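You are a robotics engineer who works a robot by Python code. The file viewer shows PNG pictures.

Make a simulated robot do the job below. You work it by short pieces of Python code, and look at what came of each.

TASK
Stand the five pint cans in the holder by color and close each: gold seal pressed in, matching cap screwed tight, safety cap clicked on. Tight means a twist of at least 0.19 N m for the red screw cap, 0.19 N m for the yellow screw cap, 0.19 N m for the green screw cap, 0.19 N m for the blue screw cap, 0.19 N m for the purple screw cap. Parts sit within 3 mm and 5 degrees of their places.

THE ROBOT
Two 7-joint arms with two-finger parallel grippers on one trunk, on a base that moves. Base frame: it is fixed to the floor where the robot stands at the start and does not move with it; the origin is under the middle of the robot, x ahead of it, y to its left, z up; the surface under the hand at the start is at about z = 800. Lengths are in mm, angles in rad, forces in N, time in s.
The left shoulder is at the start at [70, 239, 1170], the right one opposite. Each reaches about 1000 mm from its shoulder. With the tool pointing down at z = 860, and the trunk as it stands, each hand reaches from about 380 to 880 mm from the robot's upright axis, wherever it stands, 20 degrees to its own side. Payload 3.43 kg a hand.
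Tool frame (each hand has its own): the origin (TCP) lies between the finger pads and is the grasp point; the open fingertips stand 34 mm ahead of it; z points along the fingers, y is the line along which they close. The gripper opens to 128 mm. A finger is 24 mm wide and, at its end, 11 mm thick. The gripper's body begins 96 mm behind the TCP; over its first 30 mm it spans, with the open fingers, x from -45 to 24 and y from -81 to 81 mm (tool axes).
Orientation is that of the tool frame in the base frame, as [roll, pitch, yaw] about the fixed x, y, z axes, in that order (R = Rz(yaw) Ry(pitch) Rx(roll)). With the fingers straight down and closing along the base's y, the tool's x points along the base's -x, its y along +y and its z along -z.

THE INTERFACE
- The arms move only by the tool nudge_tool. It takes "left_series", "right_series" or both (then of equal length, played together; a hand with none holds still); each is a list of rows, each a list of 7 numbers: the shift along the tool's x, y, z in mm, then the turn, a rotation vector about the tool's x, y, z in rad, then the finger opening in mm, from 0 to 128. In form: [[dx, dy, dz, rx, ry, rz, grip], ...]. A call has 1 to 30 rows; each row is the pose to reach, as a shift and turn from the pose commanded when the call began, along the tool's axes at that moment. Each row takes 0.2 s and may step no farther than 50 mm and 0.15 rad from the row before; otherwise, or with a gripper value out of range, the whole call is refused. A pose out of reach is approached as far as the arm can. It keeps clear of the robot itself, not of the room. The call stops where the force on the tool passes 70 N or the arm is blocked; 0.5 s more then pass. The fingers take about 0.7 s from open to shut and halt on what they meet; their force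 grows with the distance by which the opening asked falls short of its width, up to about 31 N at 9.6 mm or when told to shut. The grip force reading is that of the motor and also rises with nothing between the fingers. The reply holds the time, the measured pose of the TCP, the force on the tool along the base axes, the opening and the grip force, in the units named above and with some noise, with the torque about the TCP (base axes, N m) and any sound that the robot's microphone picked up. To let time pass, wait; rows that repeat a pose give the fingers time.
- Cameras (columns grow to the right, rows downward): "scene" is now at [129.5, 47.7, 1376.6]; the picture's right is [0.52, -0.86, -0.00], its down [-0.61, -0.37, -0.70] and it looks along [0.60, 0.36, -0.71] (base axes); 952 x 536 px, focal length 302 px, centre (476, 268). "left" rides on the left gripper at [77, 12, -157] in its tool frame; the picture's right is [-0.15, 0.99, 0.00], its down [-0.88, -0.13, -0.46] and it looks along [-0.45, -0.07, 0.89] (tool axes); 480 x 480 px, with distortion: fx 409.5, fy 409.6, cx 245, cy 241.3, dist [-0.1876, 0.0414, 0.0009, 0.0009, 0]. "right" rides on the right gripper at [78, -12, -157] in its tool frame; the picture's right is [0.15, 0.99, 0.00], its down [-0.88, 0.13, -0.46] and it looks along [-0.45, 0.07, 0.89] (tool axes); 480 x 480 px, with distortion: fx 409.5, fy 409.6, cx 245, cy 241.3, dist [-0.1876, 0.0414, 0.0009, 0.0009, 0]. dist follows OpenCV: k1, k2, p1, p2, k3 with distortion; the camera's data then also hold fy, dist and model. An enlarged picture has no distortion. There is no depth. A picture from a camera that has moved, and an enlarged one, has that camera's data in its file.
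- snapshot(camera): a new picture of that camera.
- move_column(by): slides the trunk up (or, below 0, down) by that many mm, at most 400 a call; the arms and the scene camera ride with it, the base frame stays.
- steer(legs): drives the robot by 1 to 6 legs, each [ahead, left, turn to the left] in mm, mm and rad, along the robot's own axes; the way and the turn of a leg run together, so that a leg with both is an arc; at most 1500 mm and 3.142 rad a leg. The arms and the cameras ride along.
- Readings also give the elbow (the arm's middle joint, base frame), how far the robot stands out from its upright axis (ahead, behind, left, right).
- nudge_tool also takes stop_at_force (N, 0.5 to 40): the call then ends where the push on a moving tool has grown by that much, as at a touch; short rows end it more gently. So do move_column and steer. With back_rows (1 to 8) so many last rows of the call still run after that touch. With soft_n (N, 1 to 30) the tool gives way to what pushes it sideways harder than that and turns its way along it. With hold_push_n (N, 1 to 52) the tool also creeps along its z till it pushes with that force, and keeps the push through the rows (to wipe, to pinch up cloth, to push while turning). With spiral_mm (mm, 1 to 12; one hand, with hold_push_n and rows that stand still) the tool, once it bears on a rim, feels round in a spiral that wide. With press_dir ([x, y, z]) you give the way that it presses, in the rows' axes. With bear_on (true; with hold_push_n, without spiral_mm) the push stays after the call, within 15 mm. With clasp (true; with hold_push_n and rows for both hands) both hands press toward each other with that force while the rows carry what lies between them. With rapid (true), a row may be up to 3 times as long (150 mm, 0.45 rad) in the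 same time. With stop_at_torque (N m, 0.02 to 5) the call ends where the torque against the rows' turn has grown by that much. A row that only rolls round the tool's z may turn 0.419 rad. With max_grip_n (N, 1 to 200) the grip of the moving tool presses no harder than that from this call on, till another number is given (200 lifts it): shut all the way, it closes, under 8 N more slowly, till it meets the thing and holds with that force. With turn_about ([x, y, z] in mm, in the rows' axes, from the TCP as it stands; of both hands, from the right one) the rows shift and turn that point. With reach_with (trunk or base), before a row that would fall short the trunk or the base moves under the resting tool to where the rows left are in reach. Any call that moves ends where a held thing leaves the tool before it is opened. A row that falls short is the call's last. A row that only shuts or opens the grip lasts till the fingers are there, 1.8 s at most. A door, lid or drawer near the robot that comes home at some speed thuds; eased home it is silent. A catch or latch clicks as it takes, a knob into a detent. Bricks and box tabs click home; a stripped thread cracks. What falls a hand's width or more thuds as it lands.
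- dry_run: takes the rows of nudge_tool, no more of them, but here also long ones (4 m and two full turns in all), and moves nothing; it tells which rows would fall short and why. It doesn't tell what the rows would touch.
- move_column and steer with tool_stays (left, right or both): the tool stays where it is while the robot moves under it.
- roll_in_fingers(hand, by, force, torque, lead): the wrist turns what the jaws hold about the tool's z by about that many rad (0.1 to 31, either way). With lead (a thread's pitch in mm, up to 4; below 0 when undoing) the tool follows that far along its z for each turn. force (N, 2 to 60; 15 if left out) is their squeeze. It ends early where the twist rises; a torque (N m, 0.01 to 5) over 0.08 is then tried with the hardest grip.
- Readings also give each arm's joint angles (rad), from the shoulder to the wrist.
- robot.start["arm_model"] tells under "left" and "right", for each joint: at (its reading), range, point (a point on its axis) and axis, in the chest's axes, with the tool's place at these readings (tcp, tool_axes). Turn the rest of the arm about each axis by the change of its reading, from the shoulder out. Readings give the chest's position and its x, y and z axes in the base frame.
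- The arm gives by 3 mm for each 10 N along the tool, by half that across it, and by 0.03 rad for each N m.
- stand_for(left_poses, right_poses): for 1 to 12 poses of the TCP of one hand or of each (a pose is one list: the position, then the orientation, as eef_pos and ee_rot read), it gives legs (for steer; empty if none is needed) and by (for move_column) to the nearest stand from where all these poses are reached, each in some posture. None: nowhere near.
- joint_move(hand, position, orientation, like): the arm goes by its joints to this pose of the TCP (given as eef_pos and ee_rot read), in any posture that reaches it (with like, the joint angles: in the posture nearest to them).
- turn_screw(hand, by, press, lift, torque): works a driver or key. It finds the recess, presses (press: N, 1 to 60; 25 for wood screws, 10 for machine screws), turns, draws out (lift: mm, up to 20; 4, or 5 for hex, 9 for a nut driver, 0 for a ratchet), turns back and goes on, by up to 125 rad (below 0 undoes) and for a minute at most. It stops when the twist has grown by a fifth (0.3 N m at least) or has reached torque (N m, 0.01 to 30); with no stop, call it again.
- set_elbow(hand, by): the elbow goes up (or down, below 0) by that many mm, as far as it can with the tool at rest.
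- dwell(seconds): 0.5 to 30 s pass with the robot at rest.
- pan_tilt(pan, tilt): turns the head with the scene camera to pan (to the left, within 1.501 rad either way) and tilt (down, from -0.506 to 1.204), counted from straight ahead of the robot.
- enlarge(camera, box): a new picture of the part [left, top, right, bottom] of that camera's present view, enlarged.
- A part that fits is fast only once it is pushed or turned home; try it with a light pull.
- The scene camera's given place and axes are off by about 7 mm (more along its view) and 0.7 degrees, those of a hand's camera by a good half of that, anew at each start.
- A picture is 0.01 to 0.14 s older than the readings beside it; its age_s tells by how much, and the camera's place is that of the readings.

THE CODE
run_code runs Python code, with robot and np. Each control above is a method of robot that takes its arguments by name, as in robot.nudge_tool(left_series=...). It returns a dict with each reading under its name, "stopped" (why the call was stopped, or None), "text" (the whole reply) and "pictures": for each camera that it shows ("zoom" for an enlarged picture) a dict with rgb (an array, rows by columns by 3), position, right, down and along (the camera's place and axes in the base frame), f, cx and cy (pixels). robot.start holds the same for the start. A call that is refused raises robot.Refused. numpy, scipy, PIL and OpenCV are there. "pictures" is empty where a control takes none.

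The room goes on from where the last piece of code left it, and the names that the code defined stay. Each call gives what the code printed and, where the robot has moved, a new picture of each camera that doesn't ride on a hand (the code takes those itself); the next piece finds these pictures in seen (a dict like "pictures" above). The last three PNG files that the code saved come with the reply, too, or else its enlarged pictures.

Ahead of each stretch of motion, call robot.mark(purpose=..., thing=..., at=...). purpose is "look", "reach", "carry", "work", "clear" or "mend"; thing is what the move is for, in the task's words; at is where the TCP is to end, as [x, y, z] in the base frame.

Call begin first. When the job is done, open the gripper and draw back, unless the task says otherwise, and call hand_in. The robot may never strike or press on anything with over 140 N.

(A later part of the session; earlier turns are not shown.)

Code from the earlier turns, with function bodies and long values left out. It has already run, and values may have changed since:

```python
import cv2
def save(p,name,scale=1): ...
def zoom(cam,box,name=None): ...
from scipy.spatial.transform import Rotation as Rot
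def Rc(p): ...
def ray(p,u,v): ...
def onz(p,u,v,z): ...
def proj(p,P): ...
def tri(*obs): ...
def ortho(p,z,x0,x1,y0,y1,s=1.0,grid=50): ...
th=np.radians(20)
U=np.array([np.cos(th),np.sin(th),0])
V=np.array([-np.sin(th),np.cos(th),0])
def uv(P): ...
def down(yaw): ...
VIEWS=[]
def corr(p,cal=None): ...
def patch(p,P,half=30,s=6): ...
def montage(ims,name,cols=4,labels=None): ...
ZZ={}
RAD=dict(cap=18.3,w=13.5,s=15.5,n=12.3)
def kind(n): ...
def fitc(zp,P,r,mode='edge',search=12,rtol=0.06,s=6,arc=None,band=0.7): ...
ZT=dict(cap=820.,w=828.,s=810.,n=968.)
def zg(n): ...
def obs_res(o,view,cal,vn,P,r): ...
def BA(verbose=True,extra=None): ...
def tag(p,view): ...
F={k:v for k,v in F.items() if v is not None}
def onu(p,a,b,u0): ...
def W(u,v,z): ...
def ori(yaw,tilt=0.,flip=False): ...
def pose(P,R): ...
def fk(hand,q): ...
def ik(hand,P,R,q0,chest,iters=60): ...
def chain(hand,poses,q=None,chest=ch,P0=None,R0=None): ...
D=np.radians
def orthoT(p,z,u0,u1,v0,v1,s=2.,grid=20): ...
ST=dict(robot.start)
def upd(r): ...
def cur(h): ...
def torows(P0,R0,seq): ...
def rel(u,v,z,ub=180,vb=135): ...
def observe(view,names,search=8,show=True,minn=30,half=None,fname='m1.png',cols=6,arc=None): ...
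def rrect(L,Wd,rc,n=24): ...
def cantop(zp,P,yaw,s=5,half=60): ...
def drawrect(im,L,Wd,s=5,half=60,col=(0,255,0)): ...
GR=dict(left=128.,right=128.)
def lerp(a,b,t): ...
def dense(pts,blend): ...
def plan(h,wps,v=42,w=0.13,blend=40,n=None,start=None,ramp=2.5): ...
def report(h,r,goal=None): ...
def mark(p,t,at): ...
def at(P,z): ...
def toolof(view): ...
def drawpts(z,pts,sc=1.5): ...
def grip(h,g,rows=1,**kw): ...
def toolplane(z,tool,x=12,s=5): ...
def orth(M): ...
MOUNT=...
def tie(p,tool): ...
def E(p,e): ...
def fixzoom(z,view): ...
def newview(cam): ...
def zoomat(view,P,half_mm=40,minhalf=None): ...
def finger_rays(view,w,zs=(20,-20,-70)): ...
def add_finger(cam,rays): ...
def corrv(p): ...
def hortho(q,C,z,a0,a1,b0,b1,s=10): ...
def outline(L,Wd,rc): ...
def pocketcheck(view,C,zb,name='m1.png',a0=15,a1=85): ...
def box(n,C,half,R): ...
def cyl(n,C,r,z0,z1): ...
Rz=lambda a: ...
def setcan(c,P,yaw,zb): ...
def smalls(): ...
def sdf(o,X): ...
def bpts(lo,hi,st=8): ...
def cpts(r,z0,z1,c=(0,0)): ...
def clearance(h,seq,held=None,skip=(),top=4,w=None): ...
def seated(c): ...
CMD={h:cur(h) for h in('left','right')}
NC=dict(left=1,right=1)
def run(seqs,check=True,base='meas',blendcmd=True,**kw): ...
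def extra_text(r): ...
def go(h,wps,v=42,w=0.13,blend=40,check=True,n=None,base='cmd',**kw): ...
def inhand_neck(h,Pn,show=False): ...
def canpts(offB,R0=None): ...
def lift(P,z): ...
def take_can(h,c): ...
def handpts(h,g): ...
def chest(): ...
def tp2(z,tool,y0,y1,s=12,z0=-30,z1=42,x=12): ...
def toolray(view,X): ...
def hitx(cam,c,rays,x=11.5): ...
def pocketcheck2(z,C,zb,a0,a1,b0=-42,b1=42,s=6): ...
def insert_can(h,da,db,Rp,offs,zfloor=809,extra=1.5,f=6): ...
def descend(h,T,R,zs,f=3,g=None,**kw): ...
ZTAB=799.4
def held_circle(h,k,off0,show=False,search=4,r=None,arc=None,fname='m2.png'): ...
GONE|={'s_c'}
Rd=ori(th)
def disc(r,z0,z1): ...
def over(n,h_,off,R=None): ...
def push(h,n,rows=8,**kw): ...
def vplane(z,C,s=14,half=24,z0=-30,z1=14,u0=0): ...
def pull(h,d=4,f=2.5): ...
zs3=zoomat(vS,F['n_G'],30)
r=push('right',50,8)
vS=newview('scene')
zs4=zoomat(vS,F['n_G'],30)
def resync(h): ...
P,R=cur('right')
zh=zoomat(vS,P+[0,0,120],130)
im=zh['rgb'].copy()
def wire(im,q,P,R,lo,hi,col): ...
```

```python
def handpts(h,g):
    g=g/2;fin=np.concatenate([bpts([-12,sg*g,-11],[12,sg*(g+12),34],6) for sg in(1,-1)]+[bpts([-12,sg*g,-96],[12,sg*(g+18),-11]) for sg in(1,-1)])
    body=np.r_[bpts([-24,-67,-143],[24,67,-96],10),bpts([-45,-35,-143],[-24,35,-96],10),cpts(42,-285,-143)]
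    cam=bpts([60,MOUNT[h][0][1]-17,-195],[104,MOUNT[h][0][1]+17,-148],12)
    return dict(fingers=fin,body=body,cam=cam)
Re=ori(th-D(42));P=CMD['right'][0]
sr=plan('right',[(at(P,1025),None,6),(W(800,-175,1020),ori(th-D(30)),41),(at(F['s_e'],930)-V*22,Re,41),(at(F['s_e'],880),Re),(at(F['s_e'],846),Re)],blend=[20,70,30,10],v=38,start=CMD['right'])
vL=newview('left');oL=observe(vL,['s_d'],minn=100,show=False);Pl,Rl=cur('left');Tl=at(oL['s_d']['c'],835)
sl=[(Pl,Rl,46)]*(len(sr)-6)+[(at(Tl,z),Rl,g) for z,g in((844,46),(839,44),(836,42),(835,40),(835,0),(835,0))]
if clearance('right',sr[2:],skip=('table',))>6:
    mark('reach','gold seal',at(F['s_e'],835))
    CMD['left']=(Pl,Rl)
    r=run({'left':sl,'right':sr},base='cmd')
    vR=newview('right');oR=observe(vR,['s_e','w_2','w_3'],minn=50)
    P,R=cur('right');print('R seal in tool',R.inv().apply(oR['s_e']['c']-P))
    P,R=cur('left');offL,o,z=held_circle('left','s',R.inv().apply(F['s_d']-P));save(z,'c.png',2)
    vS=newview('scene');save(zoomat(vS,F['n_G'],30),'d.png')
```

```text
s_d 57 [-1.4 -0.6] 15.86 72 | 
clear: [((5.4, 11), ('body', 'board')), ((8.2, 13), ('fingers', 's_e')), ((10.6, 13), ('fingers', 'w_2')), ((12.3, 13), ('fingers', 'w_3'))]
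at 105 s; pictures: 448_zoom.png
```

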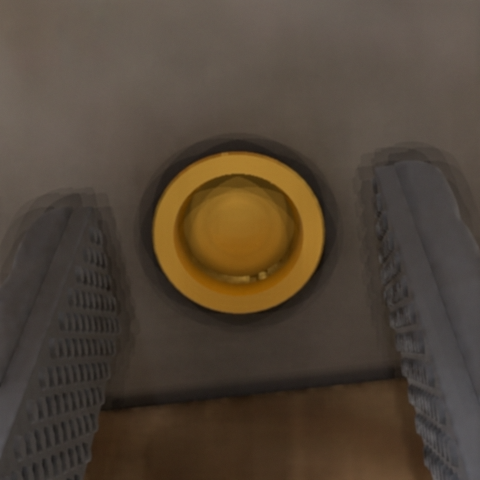

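```python
Re=ori(th-D(45));P=CMD['right'][0]
sr=plan('right',[(at(P,1025),None,6),(W(800,-175,1020),ori(th-D(30)),41),(at(F['s_e'],915)-V*24,Re,41),(at(F['s_e'],864),Re),(at(F['s_e'],845),Re)],blend=[20,70,30,8],v=36,start=CMD['right'])
sl=[(Pl,Rl,46)]*(len(sr)-6)+[(at(Tl,z),Rl,g) for z,g in((844,46),(839,44),(836,42),(835,40),(835,0),(835,0))]
if clearance('right',sr[2:],skip=('table',))>6:
    mark('reach','gold seal',at(F['s_e'],835))
    CMD['left']=(Pl,Rl)
    r=run({'left':sl,'right':sr},base='cmd')
    vR=newview('right');oR=observe(vR,['s_e','w_2','w_3'],minn=50)
    P,R=cur('right');print('R seal in tool',R.inv().apply(oR['s_e']['c']-P))
    P,R=cur('left');offL,o,z=held_circle('left','s',R.inv().apply(F['s_d']-P));save(z,'c.png',2)
    vS=newview('scene');save(zoomat(vS,F['n_G'],30),'d.png')
```

```text
clear: [((7.5, 14), ('fingers', 's_e')), ((9.2, 14), ('fingers', 'w_2')), ((10.6, 14), ('fingers', 'w_3')), ((11.8, 12), ('body', 'board'))]
left: uvz [833.7 219.3 836. ] w 28.9 gf 31.3 F [-0.4, 0.4, 0.5] T [-0.02, 0.0, -0.01] q [ 1.33  0.35 -1.64  1.38  1.38 -1.38  1.05] elbow [ 637.  492. 1149.]
   err uvz [1.9 0.1 1. ] rot(mrad) [ 1.  2. -0.]
   meas-cmd [1.7 0.1 0.9] [ 0.9  1.8 -0. ]
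right: uvz [ 936.5 -156.3  843.9] w 41.0 gf 0.1 F [0.2, -0.2, -0.1] T [0.0, -0.01, 0.0] q [ 1.28  0.48 -1.4   0.92 -1.79  1.44 -1.92] elbow [ 616. -273. 1138.]
   err uvz [-0.5 -0.5 -1.1] rot(mrad) [6.8 7.4 0.7]
   meas-cmd [-0.3 -0.3 -0.6] [3.4 3.7 0.4]
rows 17 t 108.5 stopped None
s_e 58 [-0.2  0.7] 15.77 69 | w_2 58 [ 1.  -7.9] 13.46 24 | w_3 58 [-0.1  0.7] 13.47 72 | 
R seal in tool [ 0.06  1.34 38.4 ]
held s in tool [ 2.88  0.06 30.51] r 15.84 n 55 rms 0.09
at 109 s; pictures: scene, m1.png, c.png, d.png
```

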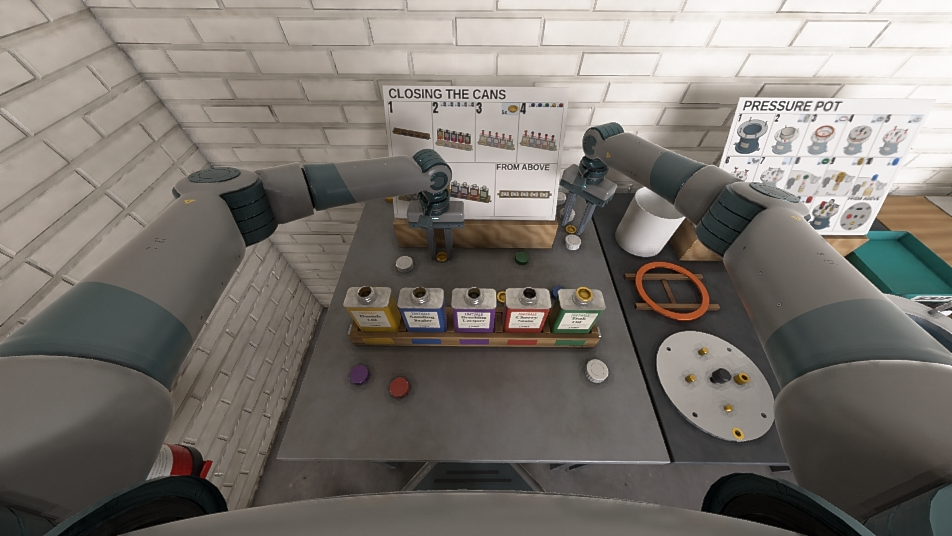

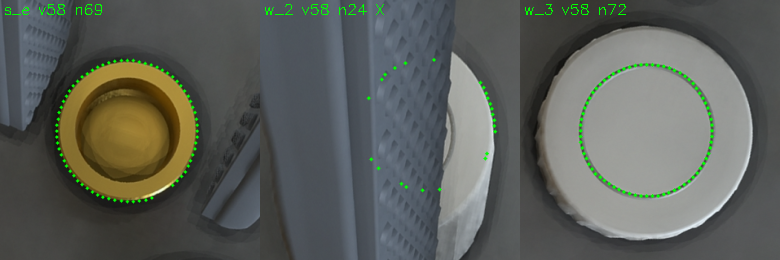

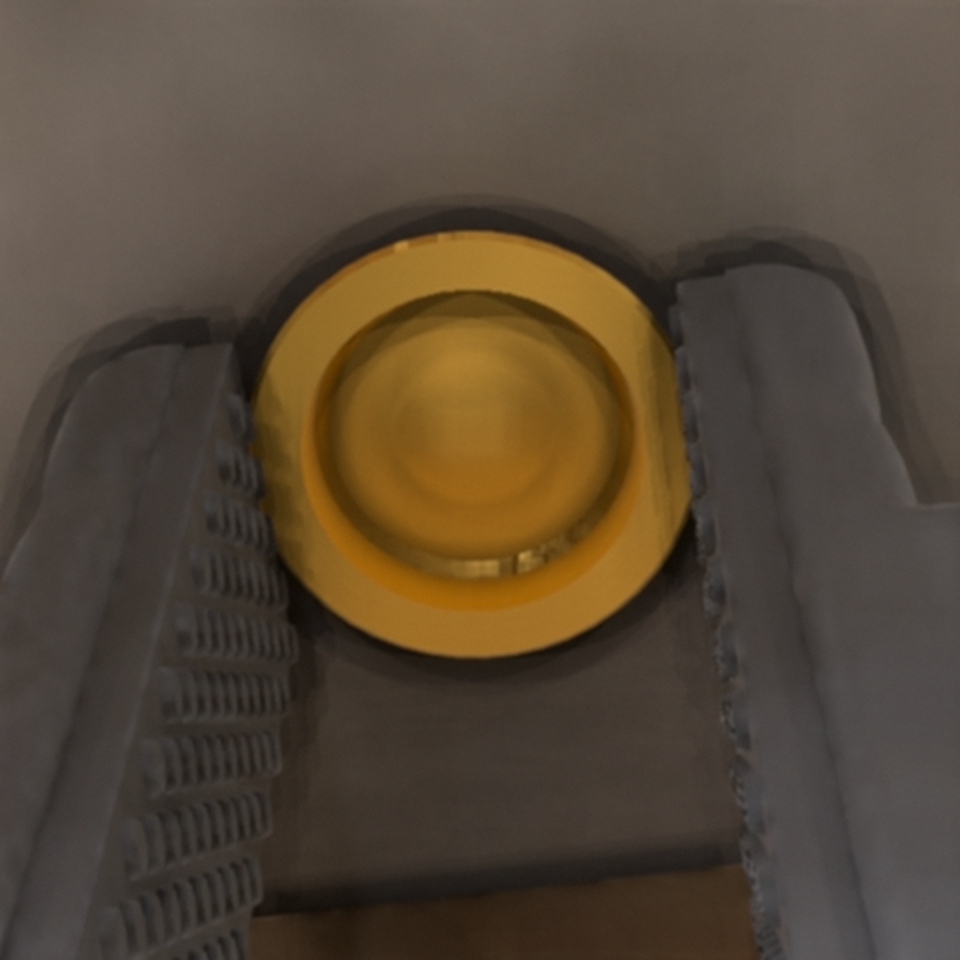

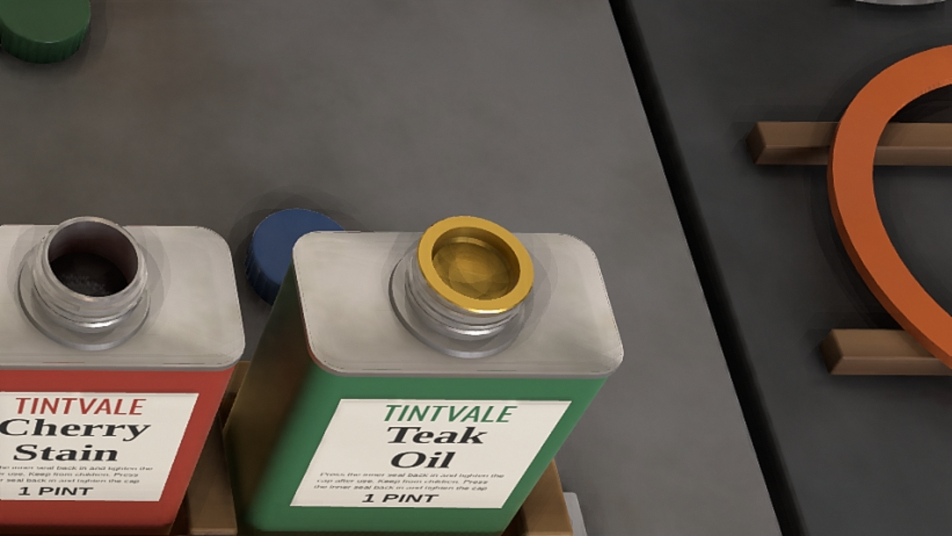

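```python
GONE|={'s_d'};smalls()
def hover_path(h,n,off,hh=28,R=None,via=(),up=32):
    R=R or Rd;T=over(n,hh,off,R);P=CMD[h][0]
    wps=[lift(P,P[2]+40)]+list(via)+[(T+[0,0,up],R),(T,R)]
    return wps
def grab_rows(h,T,R,z,g0,g1,n,dz=(9,4,1)):
    Pc,Rc_=cur(h)
    seq=[(at(T,z+d),R,g) for d,g in zip(dz,(g0,g0,g1))]+[(at(T,z),R,g1),(at(T,z),R,0),(at(T,z),R,0)]
    return [(Pc,Rc_,g0)]*(n-len(seq))+seq
T=over('n_Y',28,offL)
sl=plan('left',[lift(CMD['left'][0],900),(W(760,260,1045),Rd),(T+[0,0,32],Rd),(T,Rd)],blend=[30,70,14],start=CMD['left'])
Pr,Rr=cur('right');sr=grab_rows('right',oR['s_e']['c'],Rr,834.6,41,39,len(sl),dz=(6,3,1))
if clearance('left',sl,disc(15.6,30,36.5),w=31,skip=('table',))>6:
    mark('carry','gold seal',over('n_Y',1,offL))
    keep=CMD['right'];d0=(Pr,Rr)
    # right rows are meant from the measured pose
    sr=[(keep[0]+(p-Pr),keep[1],g) for p,R_,g in sr]
    r=run({'left':sl,'right':sr},base='cmd',max_grip_n=22)
    P,R=cur('right');offR,o,z=held_circle('right','s',R.inv().apply(F['s_e']-P));zr=z
def align(h,n,off,k='s'):
    "held part against the neck, from one hand picture"
    off2,o,z=held_circle(h,k,off);v=VIEWS[-1];z=zoomat(v,F[n],36)
    P,R=cur(h);cam=corr(v)['position'];a=np.arctan2(cam[1]-F[n][1],cam[0]-F[n][0])
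    o=fitc(z,F[n],RAD['n'],'rise',search=4,rtol=0.0,arc=(a-1.15,a+1.15))
    d=P+R.apply(off2)-o['c'];print('neck seen',uv(o['c']-F[n]),'r',round(o['r'],2),o['n'],'part-neck',uv(d))
    return d,o,z
d,o,z=align('left','n_Y',offL);montage([z['rgb'],zr['rgb'],o['vis']],'m1.png',3)
```

```text
clear: [((21.4, 0), ('held', 'block')), ((21.6, 12), ('held', 'neck_y')), ((24.1, 12), ('fingers', 'neck_y')), ((24.9, 0), ('fingers', 'block'))]
left: uvz [ 617.4  336.8 1021.7] w 29.1 gf 19.1 F [0.6, -0.1, 0.3] T [0.01, 0.02, 0.0] q [ 1.56  0.83 -1.51  2.3   1.6  -1.61  1.48] elbow [ 550.  668. 1244.]
   err uvz [-0.6 -0.5  2.9] rot(mrad) [-2.6  4.   3.5]
   meas-cmd [-0.5 -0.5  2.6] [-2.3  3.6  3.1]
right: uvz [ 935.9 -154.5  834.6] w 30.5 gf 18.6 F [0.3, 0.7, 1.2] T [0.02, 0.04, 0.03] q [ 1.26  0.47 -1.4   0.9  -1.8   1.42 -1.93] elbow [ 617. -267. 1130.]
   err uvz [-1.5  0.3 -0.6] rot(mrad) [ 3.4 -2.   3.3]
   meas-cmd [-1.   0.2 -0.4] [ 2.3 -1.3  2.2]
rows 13 t 112.4 stopped None
held s in tool [-1.54  0.06 29.09] r 15.74 n 69 rms 0.11
held s in tool [ 2.83  0.05 30.51] r 15.47 n 45 rms 0.09
neck seen [-0.91 -0.48  0.  ] r 12.25 72 part-neck [ 0.25 -0.16 30.89]
at 112 s; pictures: scene, m1.png
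```

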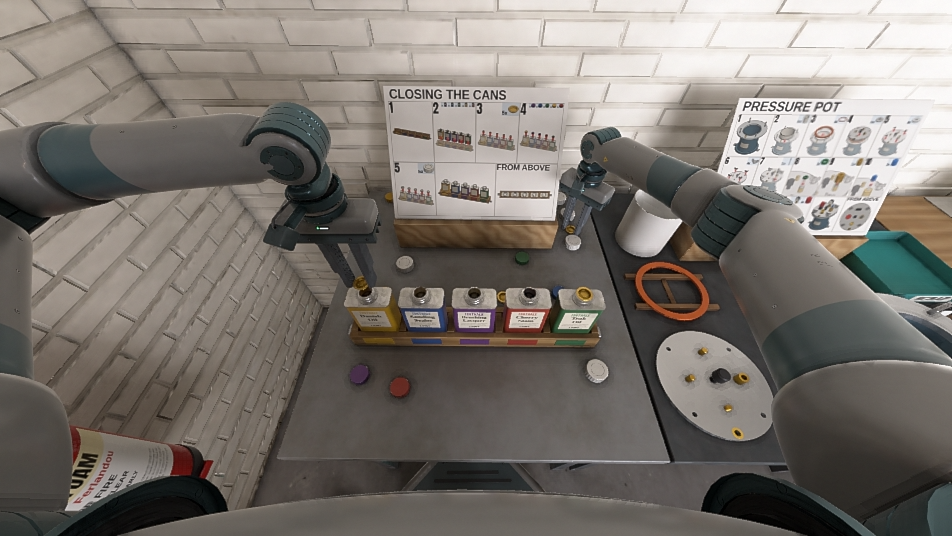

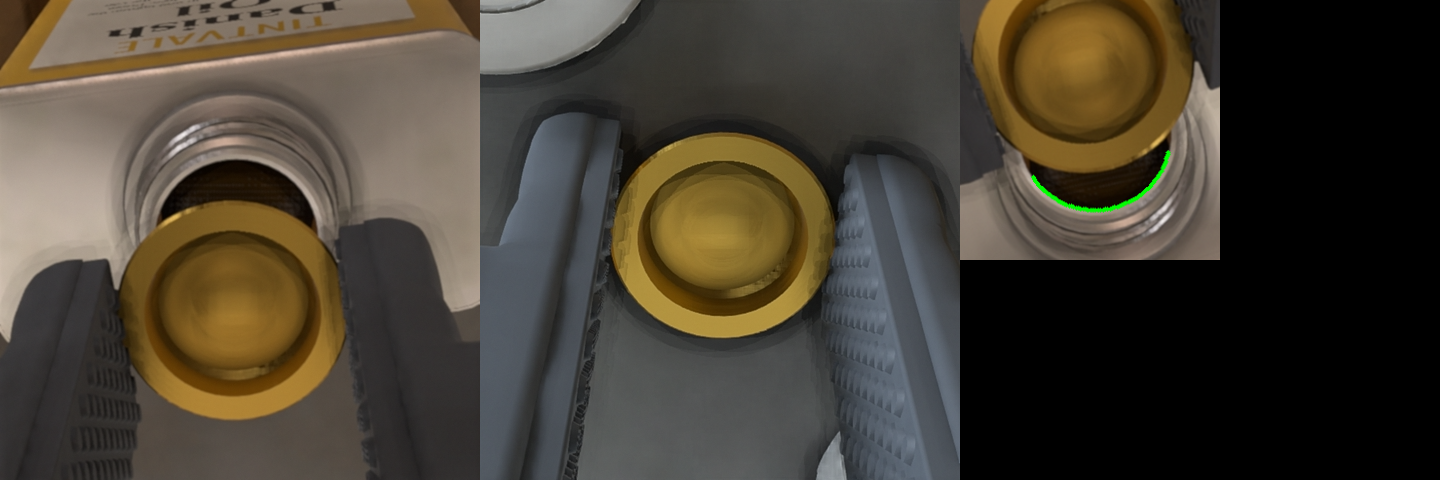

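```python
def lower(h,n,d,hs,f=4):
    P,R=cur(h);T=P-at(d,0);z0=P[2]-d[2]
    r=descend(h,T,R,[z0+x for x in hs if x<d[2]-1],f)
    hh=cur(h)[0][2]-z0;print('height over lip',round(hh,1));return hh
def sealcheck(n,name='m1.png'):
    vS=newview('scene');zs=zoomat(vS,F[n],30);ims=[vplane(ZZ[n,39],F[n],z0=-45,z1=25,s=10),vplane(zs,F[n],z0=-45,z1=25,s=10)];montage(ims,name,2);return ims
mark('work','gold seal',over('n_Y',1,offL))
hh=lower('left','n_Y',d,[26,21,16,11,8,6.5,5,3.5,2,0.5,-1])
if hh<4.6:
    r=push('left',50,8,max_grip_n=200);P,R=cur('left');print('flange over lip',(P+R.apply(offL)-F['n_Y'])[2])
off,o,z=held_circle('left','s',offL);ims=sealcheck('n_Y');montage(ims+[z['rgb']],'m1.png',3)
```

```text
left: uvz [619.4 335.2 997.3] w 29.1 gf 19.5 F [0.4, 0.0, -0.2] T [0.03, -0.01, -0.01] q [ 1.51  0.83 -1.53  2.31  1.53 -1.59  1.48] elbow [ 548.  668. 1230.]
   err uvz [ 2.2 -1.8  7.5] rot(mrad) [ 1. -6. -0.]
   meas-cmd [ 1.4 -2.1  0. ] [-1.2 -2.2  2.8]
rows 11 t 114.5 stopped stopped in row 8 (left hand): the force on the tool changed by as much as was asked; the commanded pose now lies on the row's line, as far along as the tool got
height over lip 6.5
held s in tool [ 2.67  0.01 30.51] r 15.77 n 44 rms 0.17
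at 114 s; pictures: scene, m1.png
```

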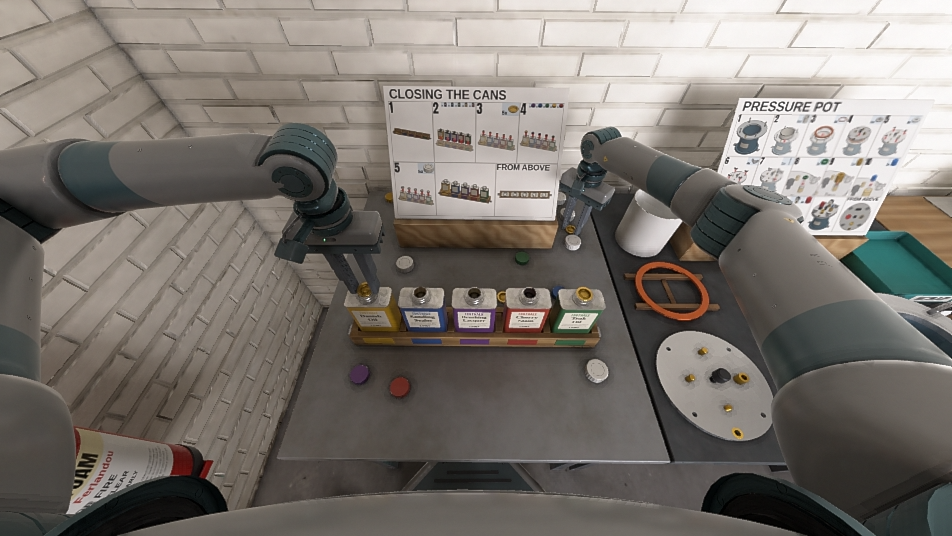

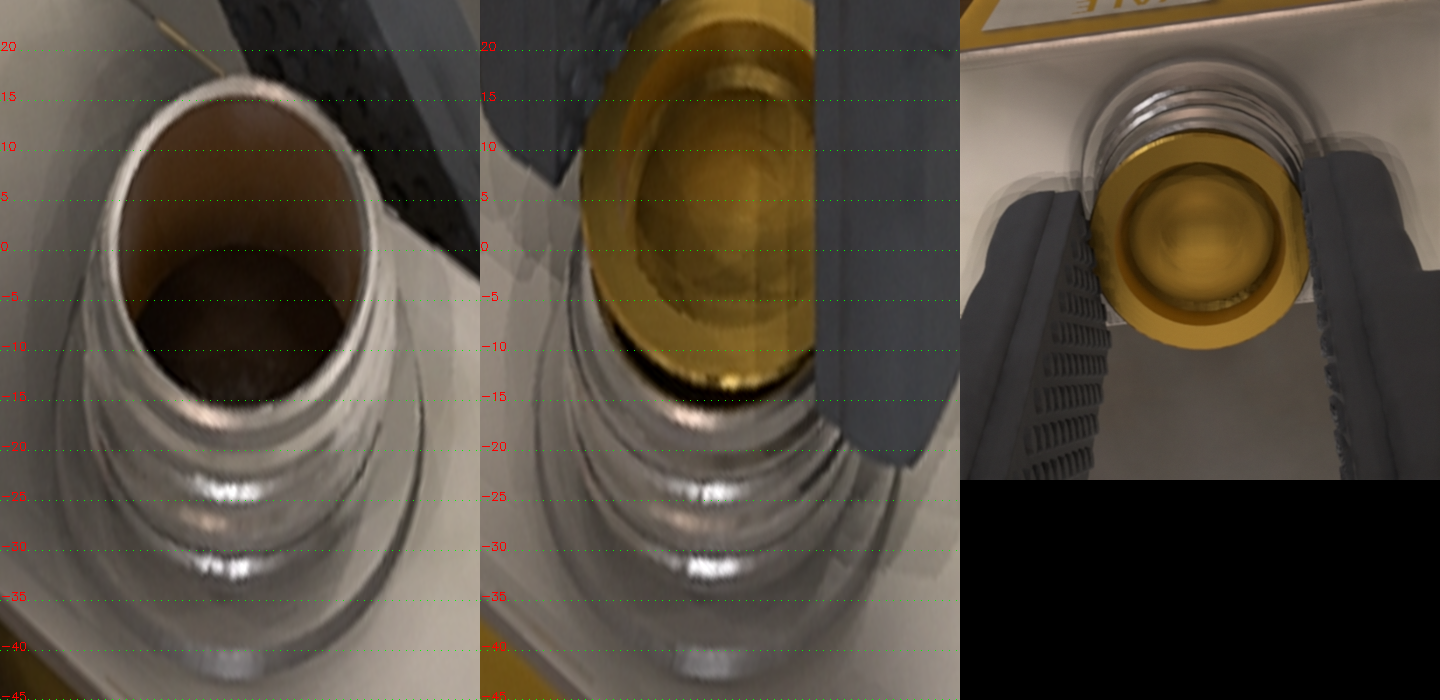

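```python
def collar(h,n,show=False):
    v=newview(h);z=zoomat(v,F[n]-[0,0,10],40);cam=corr(v)['position'];a=np.arctan2(cam[1]-F[n][1],cam[0]-F[n][0])
    res=[]
    for dz,r_ in((-16.7,18.3),):
        o=fitc(z,F[n]+[0,0,dz],r_,'edge',search=3,rtol=0.0,arc=(a-1.35,a+1.35),band=0.5)
    print('collar',uv(o['c']-F[n]),round(o['r'],2),o['n']);return o,z
oc,z=collar('left','n_Y');P,R=cur('left');print('seal-collar',uv(P+R.apply(off)-oc['c']))
montage([z['rgb'],oc['vis']],'m1.png',2)
```

```text
collar [  0.23  -1.94 -16.7 ] 18.24 70
seal-collar [ 1.4  -0.37 23.18]
at 114 s; pictures: m1.png
```

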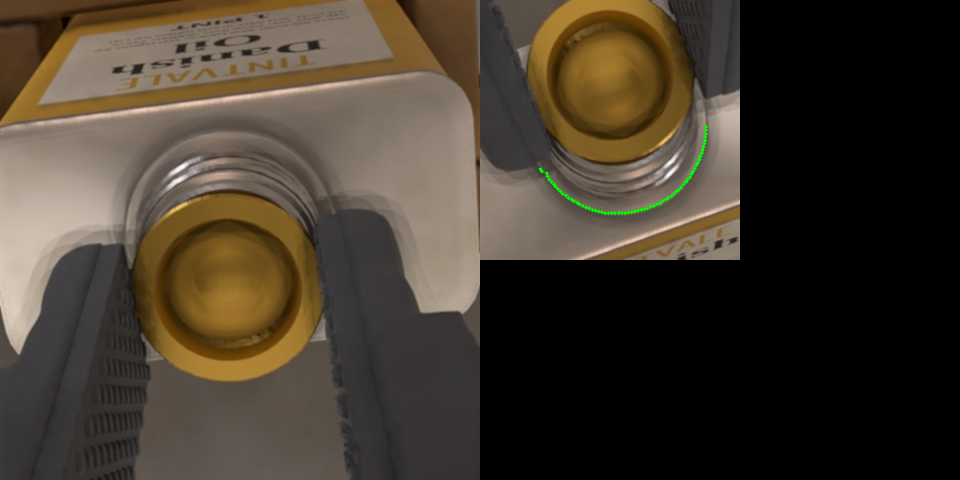

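```python
P,R=cur('left');T=P-U*1.4+V*0.6;z0=P[2]-6.5
r=descend('left',T,R,[z0+x for x in(7,6,4.5,3,1.5,0,-1.5)],4);hh=cur('left')[0][2]-z0;print('height',hh)
if hh<4.6:
    r=push('left',50,8,max_grip_n=200);P,R=cur('left');print('flange over lip',(P+R.apply(offL)-F['n_Y'])[2])
off,o,z=held_circle('left','s',offL);ims=sealcheck('n_Y');montage(ims+[z['rgb']],'m1.png',3)
```

```text
left: uvz [617.3 337.5 994.3] w 29.1 gf 19.0 F [0.8, 0.9, 0.1] T [0.01, 0.03, -0.02] q [ 1.51  0.83 -1.53  2.31  1.52 -1.59  1.48] elbow [ 546.  668. 1227.]
   err uvz [-0.7  1.8  5. ] rot(mrad) [0. 0. 0.]
   meas-cmd [ 0.7 -0.3 -0. ] [-1.1 -2.   2.5]
rows 7 t 116.4 stopped stopped in row 7 (left hand): the force on the tool changed by as much as was asked; the commanded pose now lies on the row's line, as far along as the tool got
height 3.5
left: uvz [617.8 336.1 991.7] w 28.9 gf 30.7 F [-6.1, 2.1, 49.0] T [0.06, 0.33, -0.14] q [ 1.5   0.83 -1.53  2.3   1.52 -1.59  1.46] elbow [ 549.  666. 1223.]
moved [ 0.53 -1.47 -2.6 ] t 118.2 stopped None
   >> heard: snap
flange over lip 0.8724373788633102
held s in tool [ 2.61  0.   30.51] r 15.57 n 63 rms 0.12
at 118 s; pictures: scene, m1.png
```

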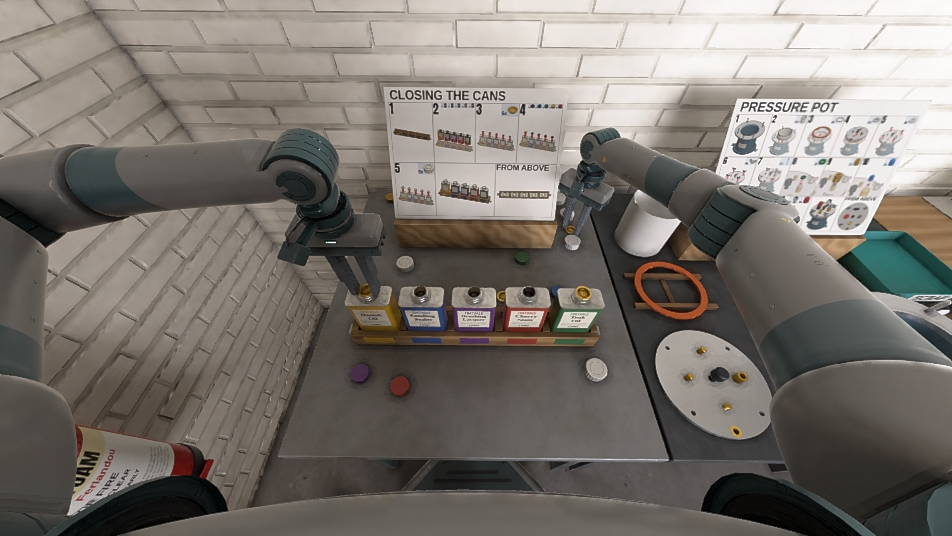

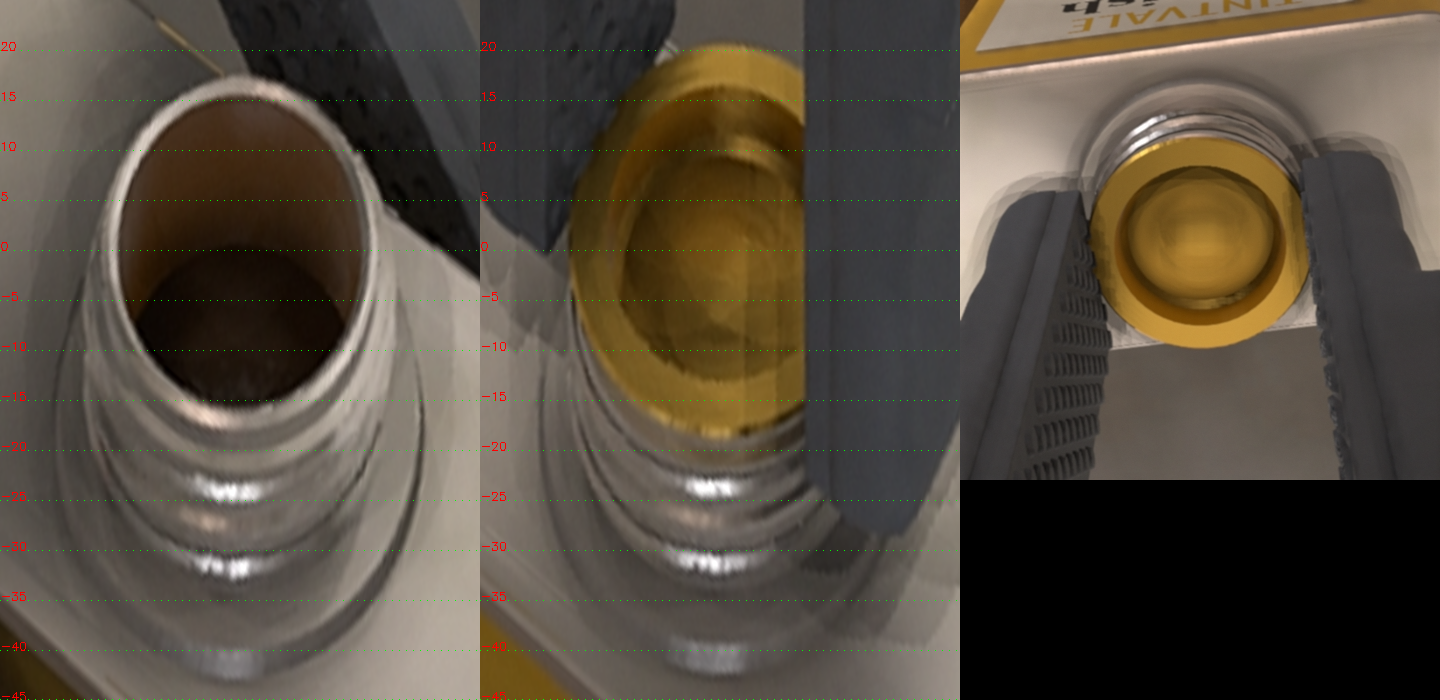

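```python
def unload(h,extra=2.0,k=0.39,hold=2):
    P0,_=cur(h);d=k*ST[h+'_contact_force'][2]+extra;g=float(GR[h])
    r=upd(robot.nudge_tool(**{h+'_series':[[0,0,-float(x),0,0,0,g] for x in [d*.5,d*.85,d]+[d]*hold]}));report(h,r);print('moved',uv(cur(h)[0]-P0),'mean',r.get(h+'_mean force'));extra_text(r);resync(h);return r
r=unload('left',2.0)
```

```text
left: uvz [618.4 337.4 992.4] w 28.9 gf 30.1 F [0.1, 1.1, -2.9] T [0.02, -0.03, -0.01] q [ 1.5   0.83 -1.53  2.31  1.52 -1.6   1.48] elbow [ 548.  669. 1222.]
moved [0.61 1.38 0.7 ] mean [-0.21, -0.48, -2.39]
at 119 s; pictures: scene
```

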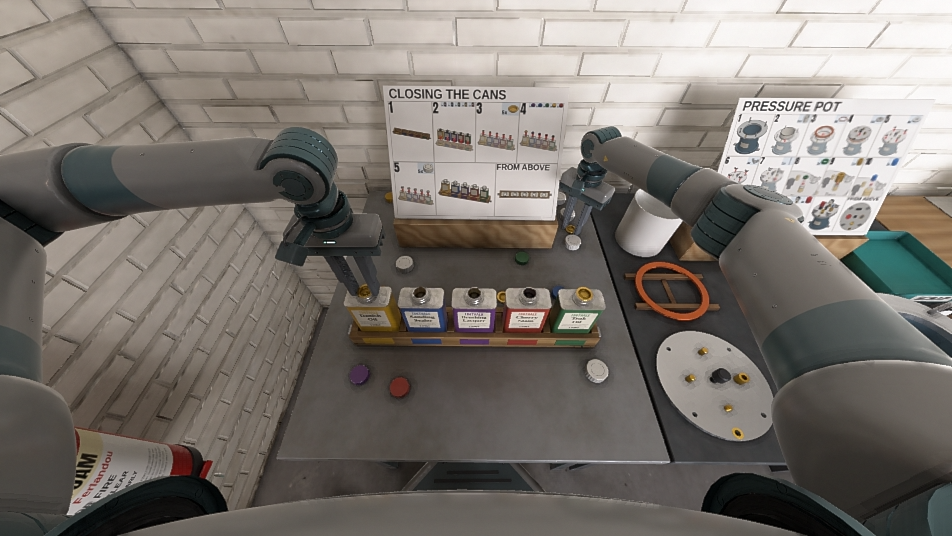

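```python
def tiltgrasp(P,ztop,head,t,gap=1.6):
    "pose that puts the fingers' lowest corner beside the part's middle"
    R=ori(head,t);return at(P,ZTAB+gap)-R.apply([12,0,34])-np.array([np.cos(head),np.sin(head),0])*0.0,R
for a in(0,-8,-15):
    Gy,Ryc=tiltgrasp(F['cap_y'],ZT['cap'],th+D(a),D(42));print(a,uv(Gy),end=' ');clearance('left',[(Gy+[0,0,dz],Ryc,52) for dz in(0,25)],skip=('table','cap_y'),top=3)
Gy,Ryc=tiltgrasp(F['cap_y'],ZT['cap'],th-D(10),D(42))
mark('clear','gold seal',at(F['n_Y'],1030))
r=grip('left',42)
GONE|={'s_e'};smalls()
sl=plan('left',[(at(CMD['left'][0],1030),None,42),(W(800,440,1010),Ryc,52),(Gy-Ryc.apply([0,0,90])+[0,0,10],Ryc,52),(Gy+[0,0,22],Ryc,52)],blend=[25,80,40],start=CMD['left'])
T=over('n_R',28,offR);P=CMD['right'][0]
sr=plan('right',[lift(P,866),(at(P,915)-V*24,None),(W(800,-150,1030),ori(th-D(25))),(T+[0,0,40],Rd),(T,Rd)],blend=[8,30,80,16],start=CMD['right'])
c1=clearance('left',sl[1:],skip=('table',));c2=clearance('right',sr,disc(15.6,29,35),w=31,skip=('table',));print(len(sl),len(sr))
```

```text
0 [1065.57  398.65  834.3 ] clear: [((-3.4, 0), ('body', 'block')), ((10.6, 0), ('fingers', 'block')), ((17.6, 0), ('body', 'board'))]
-8 [1065.7   400.57  834.3 ] clear: [((1.6, 0), ('body', 'block')), ((12.8, 1), ('fingers', 'block')), ((21.5, 1), ('body', 'board'))]
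-15 [1066.04  402.23  834.3 ] clear: [((13.3, 0), ('body', 'block')), ((13.3, 0), ('fingers', 'block')), ((31.1, 1), ('body', 'board'))]
left: uvz [617.6 337.8 994.4] w 41.7 gf 0.2 F [-0.5, 0.1, 0.7] T [-0.01, -0.02, 0.0] q [ 1.5   0.83 -1.52  2.31  1.53 -1.6   1.47] elbow [ 546.  669. 1224.]
stopped None
clear: [((12.0, 14), ('fingers', 'cap_y')), ((13.4, 14), ('fingers', 'block')), ((13.9, 12), ('body', 'board')), ((19.3, 14), ('body', 'block'))]
clear: [((10.3, 0), ('fingers', 'w_3')), ((11.2, 1), ('body', 'board')), ((11.9, 0), ('fingers', 'w_2')), ((18.0, 0), ('held', 'w_3'))]
16 16
at 120 s; pictures: scene
```

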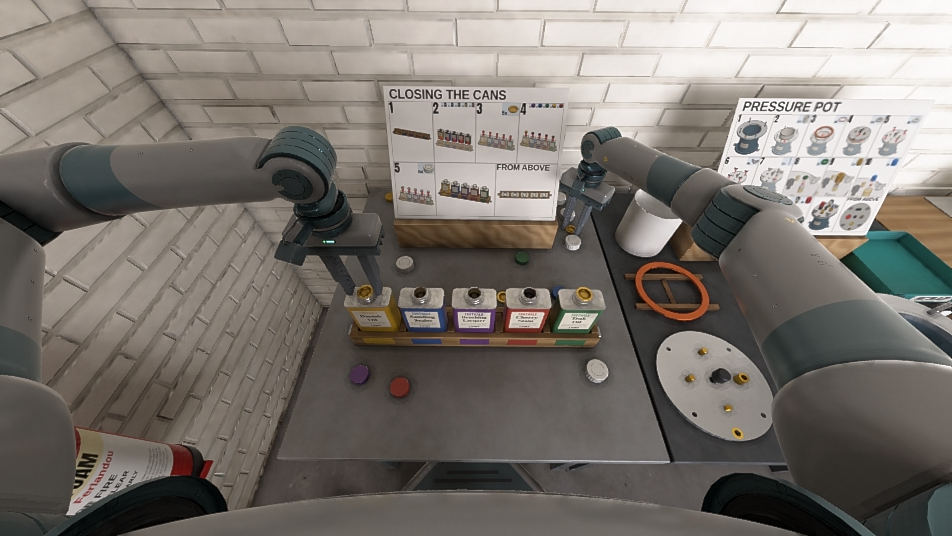

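```python
HC=th-D(18);Gy,Ryc=tiltgrasp(F['cap_y'],ZT['cap'],HC,D(42))
sl=plan('left',[(at(CMD['left'][0],1030),None,42),(W(800,460,1000),Ryc,52),(Gy-Ryc.apply([0,0,90])+[0,0,10],Ryc,52),(Gy+[0,0,22],Ryc,52)],blend=[25,80,40],start=CMD['left'])
if clearance('left',sl[1:]+[(Gy,Ryc,52)],skip=('table','cap_y'))>10:
    mark('carry','gold seal',over('n_R',1,offR))
    r=run({'left':sl,'right':sr},base='cmd')
    d,o,z=align('right','n_R',offR);oc,_z=collar('right','n_R')
    vL=newview('left');oL=observe(vL,['cap_y'],minn=100,show=False);zl=zoomat(vL,F['cap_y'],60)
    montage([z['rgb'],zl['rgb'],o['vis'],oL['cap_y']['vis']],'m1.png',2)
```

```text
clear: [((13.0, 16), ('fingers', 'block')), ((18.6, 16), ('body', 'block')), ((28.5, 0), ('fingers', 'neck_y')), ((30.3, 13), ('body', 'board'))]
left: uvz [1068.3  403.4  862. ] w 52.1 gf 0.1 F [-0.3, -0.3, -0.5] T [0.02, -0.02, 0.01] q [ 1.24  0.52 -1.5   0.95  1.25 -0.61  0.21] elbow [ 600.  558. 1124.]
   err uvz [2.  0.4 5.7] rot(mrad) [-0.4  0.2 -1.7]
   meas-cmd [1.  0.2 2.9] [-0.2  0.1 -0.9]
right: uvz [ 611.2   24.6 1019.1] w 30.5 gf 19.0 F [0.3, 0.8, -0.3] T [-0.03, 0.02, -0.01] q [ 1.48  0.58 -1.42  2.27 -1.57  1.69 -1.45] elbow [ 612. -314. 1214.]
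   err uvz [ 0.4 -0.5  1.7] rot(mrad) [-0.6  2.  -1.5]
   meas-cmd [ 0.3 -0.4  1.3] [-0.4  1.5 -1.1]
rows 17 t 124.0 stopped None
held s in tool [-1.71  0.09 29.09] r 15.52 n 54 rms 0.1
neck seen [ 0.16 -0.33  0.  ] r 12.26 41 part-neck [ 0.41 -0.18 29.69]
collar [ -0.34  -0.81 -16.7 ] 18.11 54
cap_y 70 [1.3 1.9] 19.06 53 |
at 124 s; pictures: scene, m1.png
```

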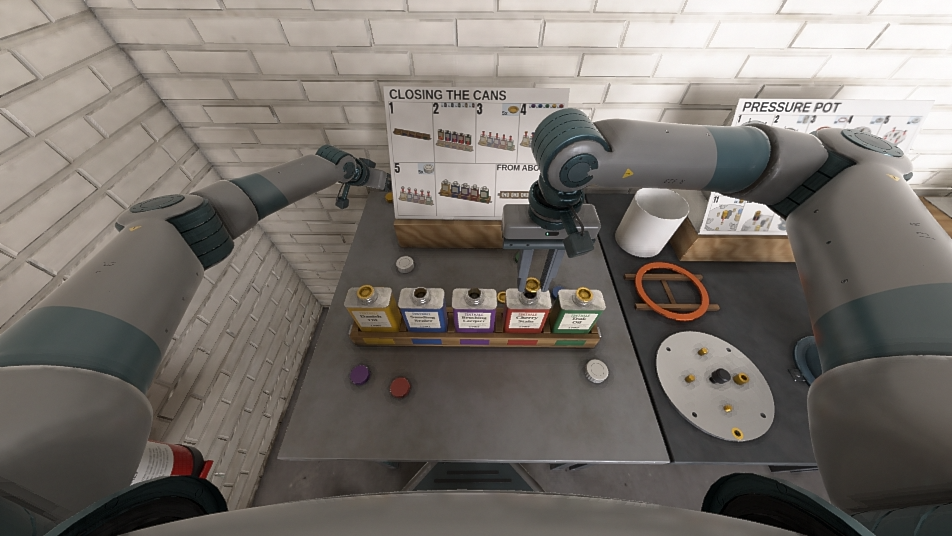

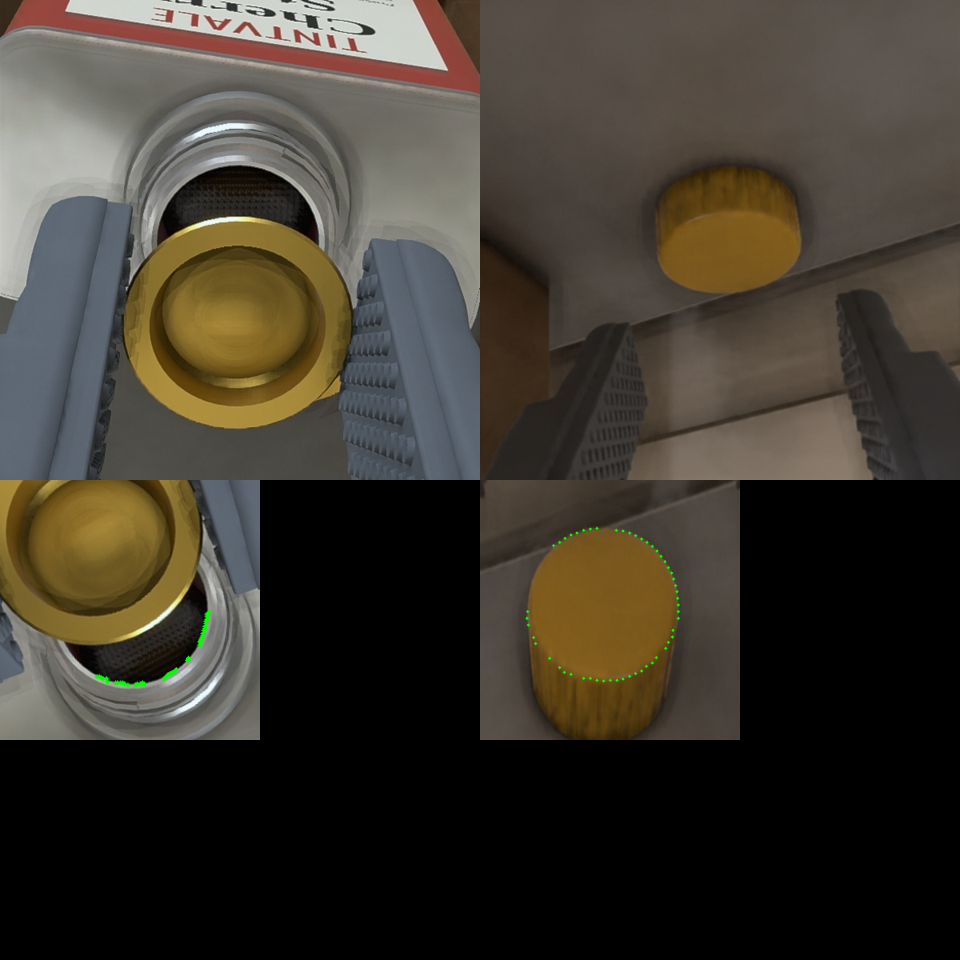

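```python
F['cap_y']=oL['cap_y']['c'].copy()
def set_seal(h,n,off,d,bias):
    mark('work','gold seal',over(n,1,off))
    P,R=cur(h);T=P-d+[0,0,9.5]
    run({h:plan(h,[(T,R)],v=12)})
    oc,z=collar(h,n);P,R=cur(h);off2,o,_z=held_circle(h,'s',off)
    d2=P+R.apply(off2)-(oc['c']+bias+[0,0,16.7]);print('seal-neck',uv(d2))
    if np.hypot(*d2[:2])>2.5: return False
    hh=lower(h,n,d2,[7.5,6,4.5,3,1.5,0,-1.5])
    if hh<4.8:
        r=push(h,50,8,max_grip_n=200);P,R=cur(h);print('flange over lip',(P+R.apply(off)-F[n])[2])
        if 'snap' in r['text']:
            unload(h,2.2);return True
    return False
bias=at(o['c']-oc['c'],0)*0.5;print(uv(bias))
ok=set_seal('right','n_R',offR,d,bias);print(ok)
ims=sealcheck('n_R')
```

```text
[0.25 0.24 0.  ]
right: uvz [610.9  24.7 998.6] w 30.5 gf 18.6 F [-0.5, 0.0, -0.3] T [-0.01, -0.01, 0.02] q [ 1.44  0.58 -1.45  2.27 -1.62  1.68 -1.45] elbow [ 610. -311. 1204.]
   err uvz [ 0.1 -0.2 -0.3] rot(mrad) [0. 0. 0.]
   meas-cmd [ 0.3 -0.5  0.8] [-0.4  1.2 -0.9]
rows 5 t 125.6 stopped None
collar [ -0.16  -0.92 -16.7 ] 17.75 58
held s in tool [-1.64  0.1  29.09] r 15.55 n 59 rms 0.1
seal-neck [0.08 0.2  9.19]
right: uvz [610.9  25.4 992.7] w 30.5 gf 18.2 F [-0.3, -0.1, 0.4] T [0.0, 0.03, -0.02] q [ 1.43  0.58 -1.45  2.27 -1.64  1.68 -1.46] elbow [ 611. -308. 1198.]
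   err uvz [0.1 0.9 4.8] rot(mrad) [ 0.  2. -0.]
   meas-cmd [0.4 0.4 0. ] [-0.3  2.7 -0.7]
rows 7 t 127.5 stopped stopped in row 7 (right hand): the force on the tool changed by as much as was asked; the commanded pose now lies on the row's line, as far along as the tool got
height over lip 3.3
right: uvz [609.9  24.5 992.1] w 30.3 gf 30.6 F [-0.8, -3.8, 49.6] T [-0.12, -0.07, -0.01] q [ 1.42  0.58 -1.46  2.27 -1.66  1.68 -1.46] elbow [ 608. -313. 1192.]
moved [-1.07 -0.89 -0.6 ] t 129.3 stopped None
flange over lip 2.711840771963125
False
at 129 s; pictures: scene, m1.png
```

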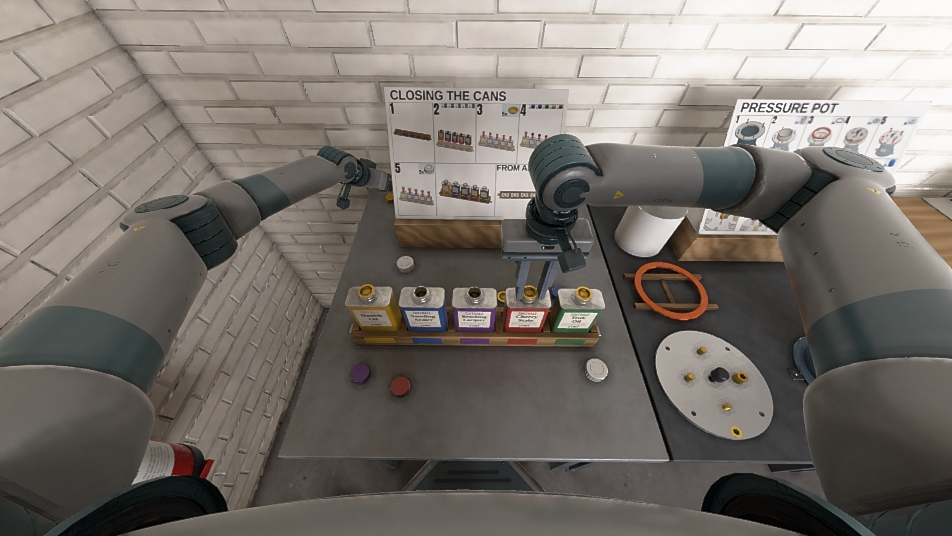

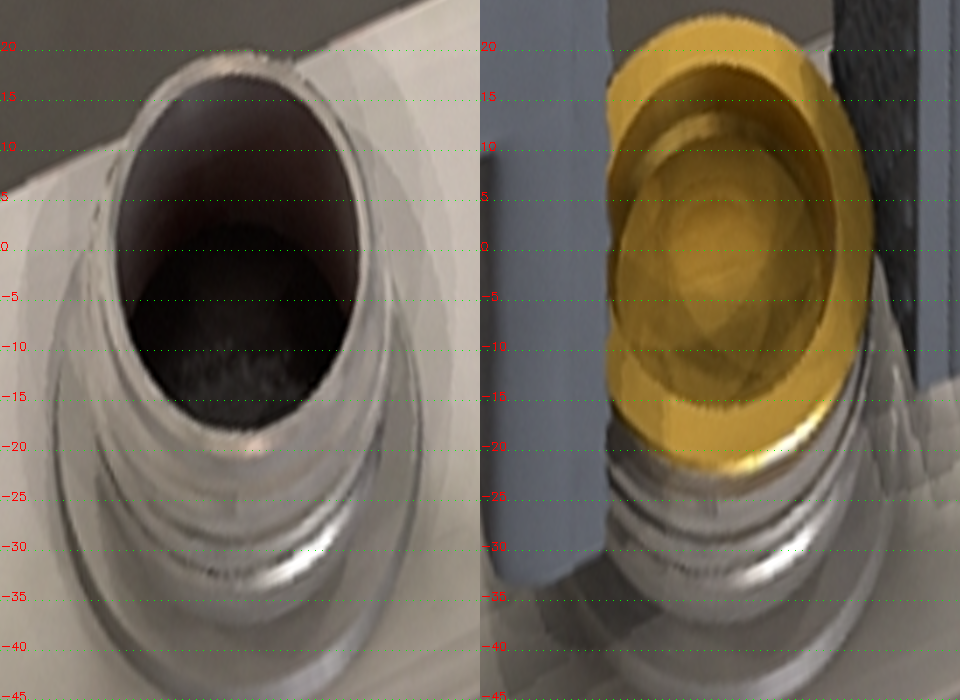

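```python
def deeper(h,d,hold=3):
    P0,_=cur(h);g=float(GR[h])
    r=upd(robot.nudge_tool(**{h+'_series':[[0,0,float(x),0,0,0,g] for x in [d*.5,d]+[d]*hold]}));report(h,r);print('moved',uv(cur(h)[0]-P0),'mean',r.get(h+'_mean force'),r['stopped']);extra_text(r);return r
r=deeper('right',3.3)
off,o,z=held_circle('right','s',offR);ims=sealcheck('n_R');montage(ims+[z['rgb']],'m1.png',3)
```

```text
right: uvz [609.8  24.5 992.1] w 30.3 gf 30.3 F [-1.2, -3.6, 54.9] T [-0.17, -0.11, -0.05] q [ 1.42  0.58 -1.46  2.27 -1.66  1.68 -1.46] elbow [ 608. -313. 1192.]
moved [-0.09  0.03  0.  ] mean [-1.07, -3.77, 54.04] None
held s in tool [-1.65  0.11 29.1 ] r 15.56 n 61 rms 0.14
at 130 s; pictures: scene, m1.png
```

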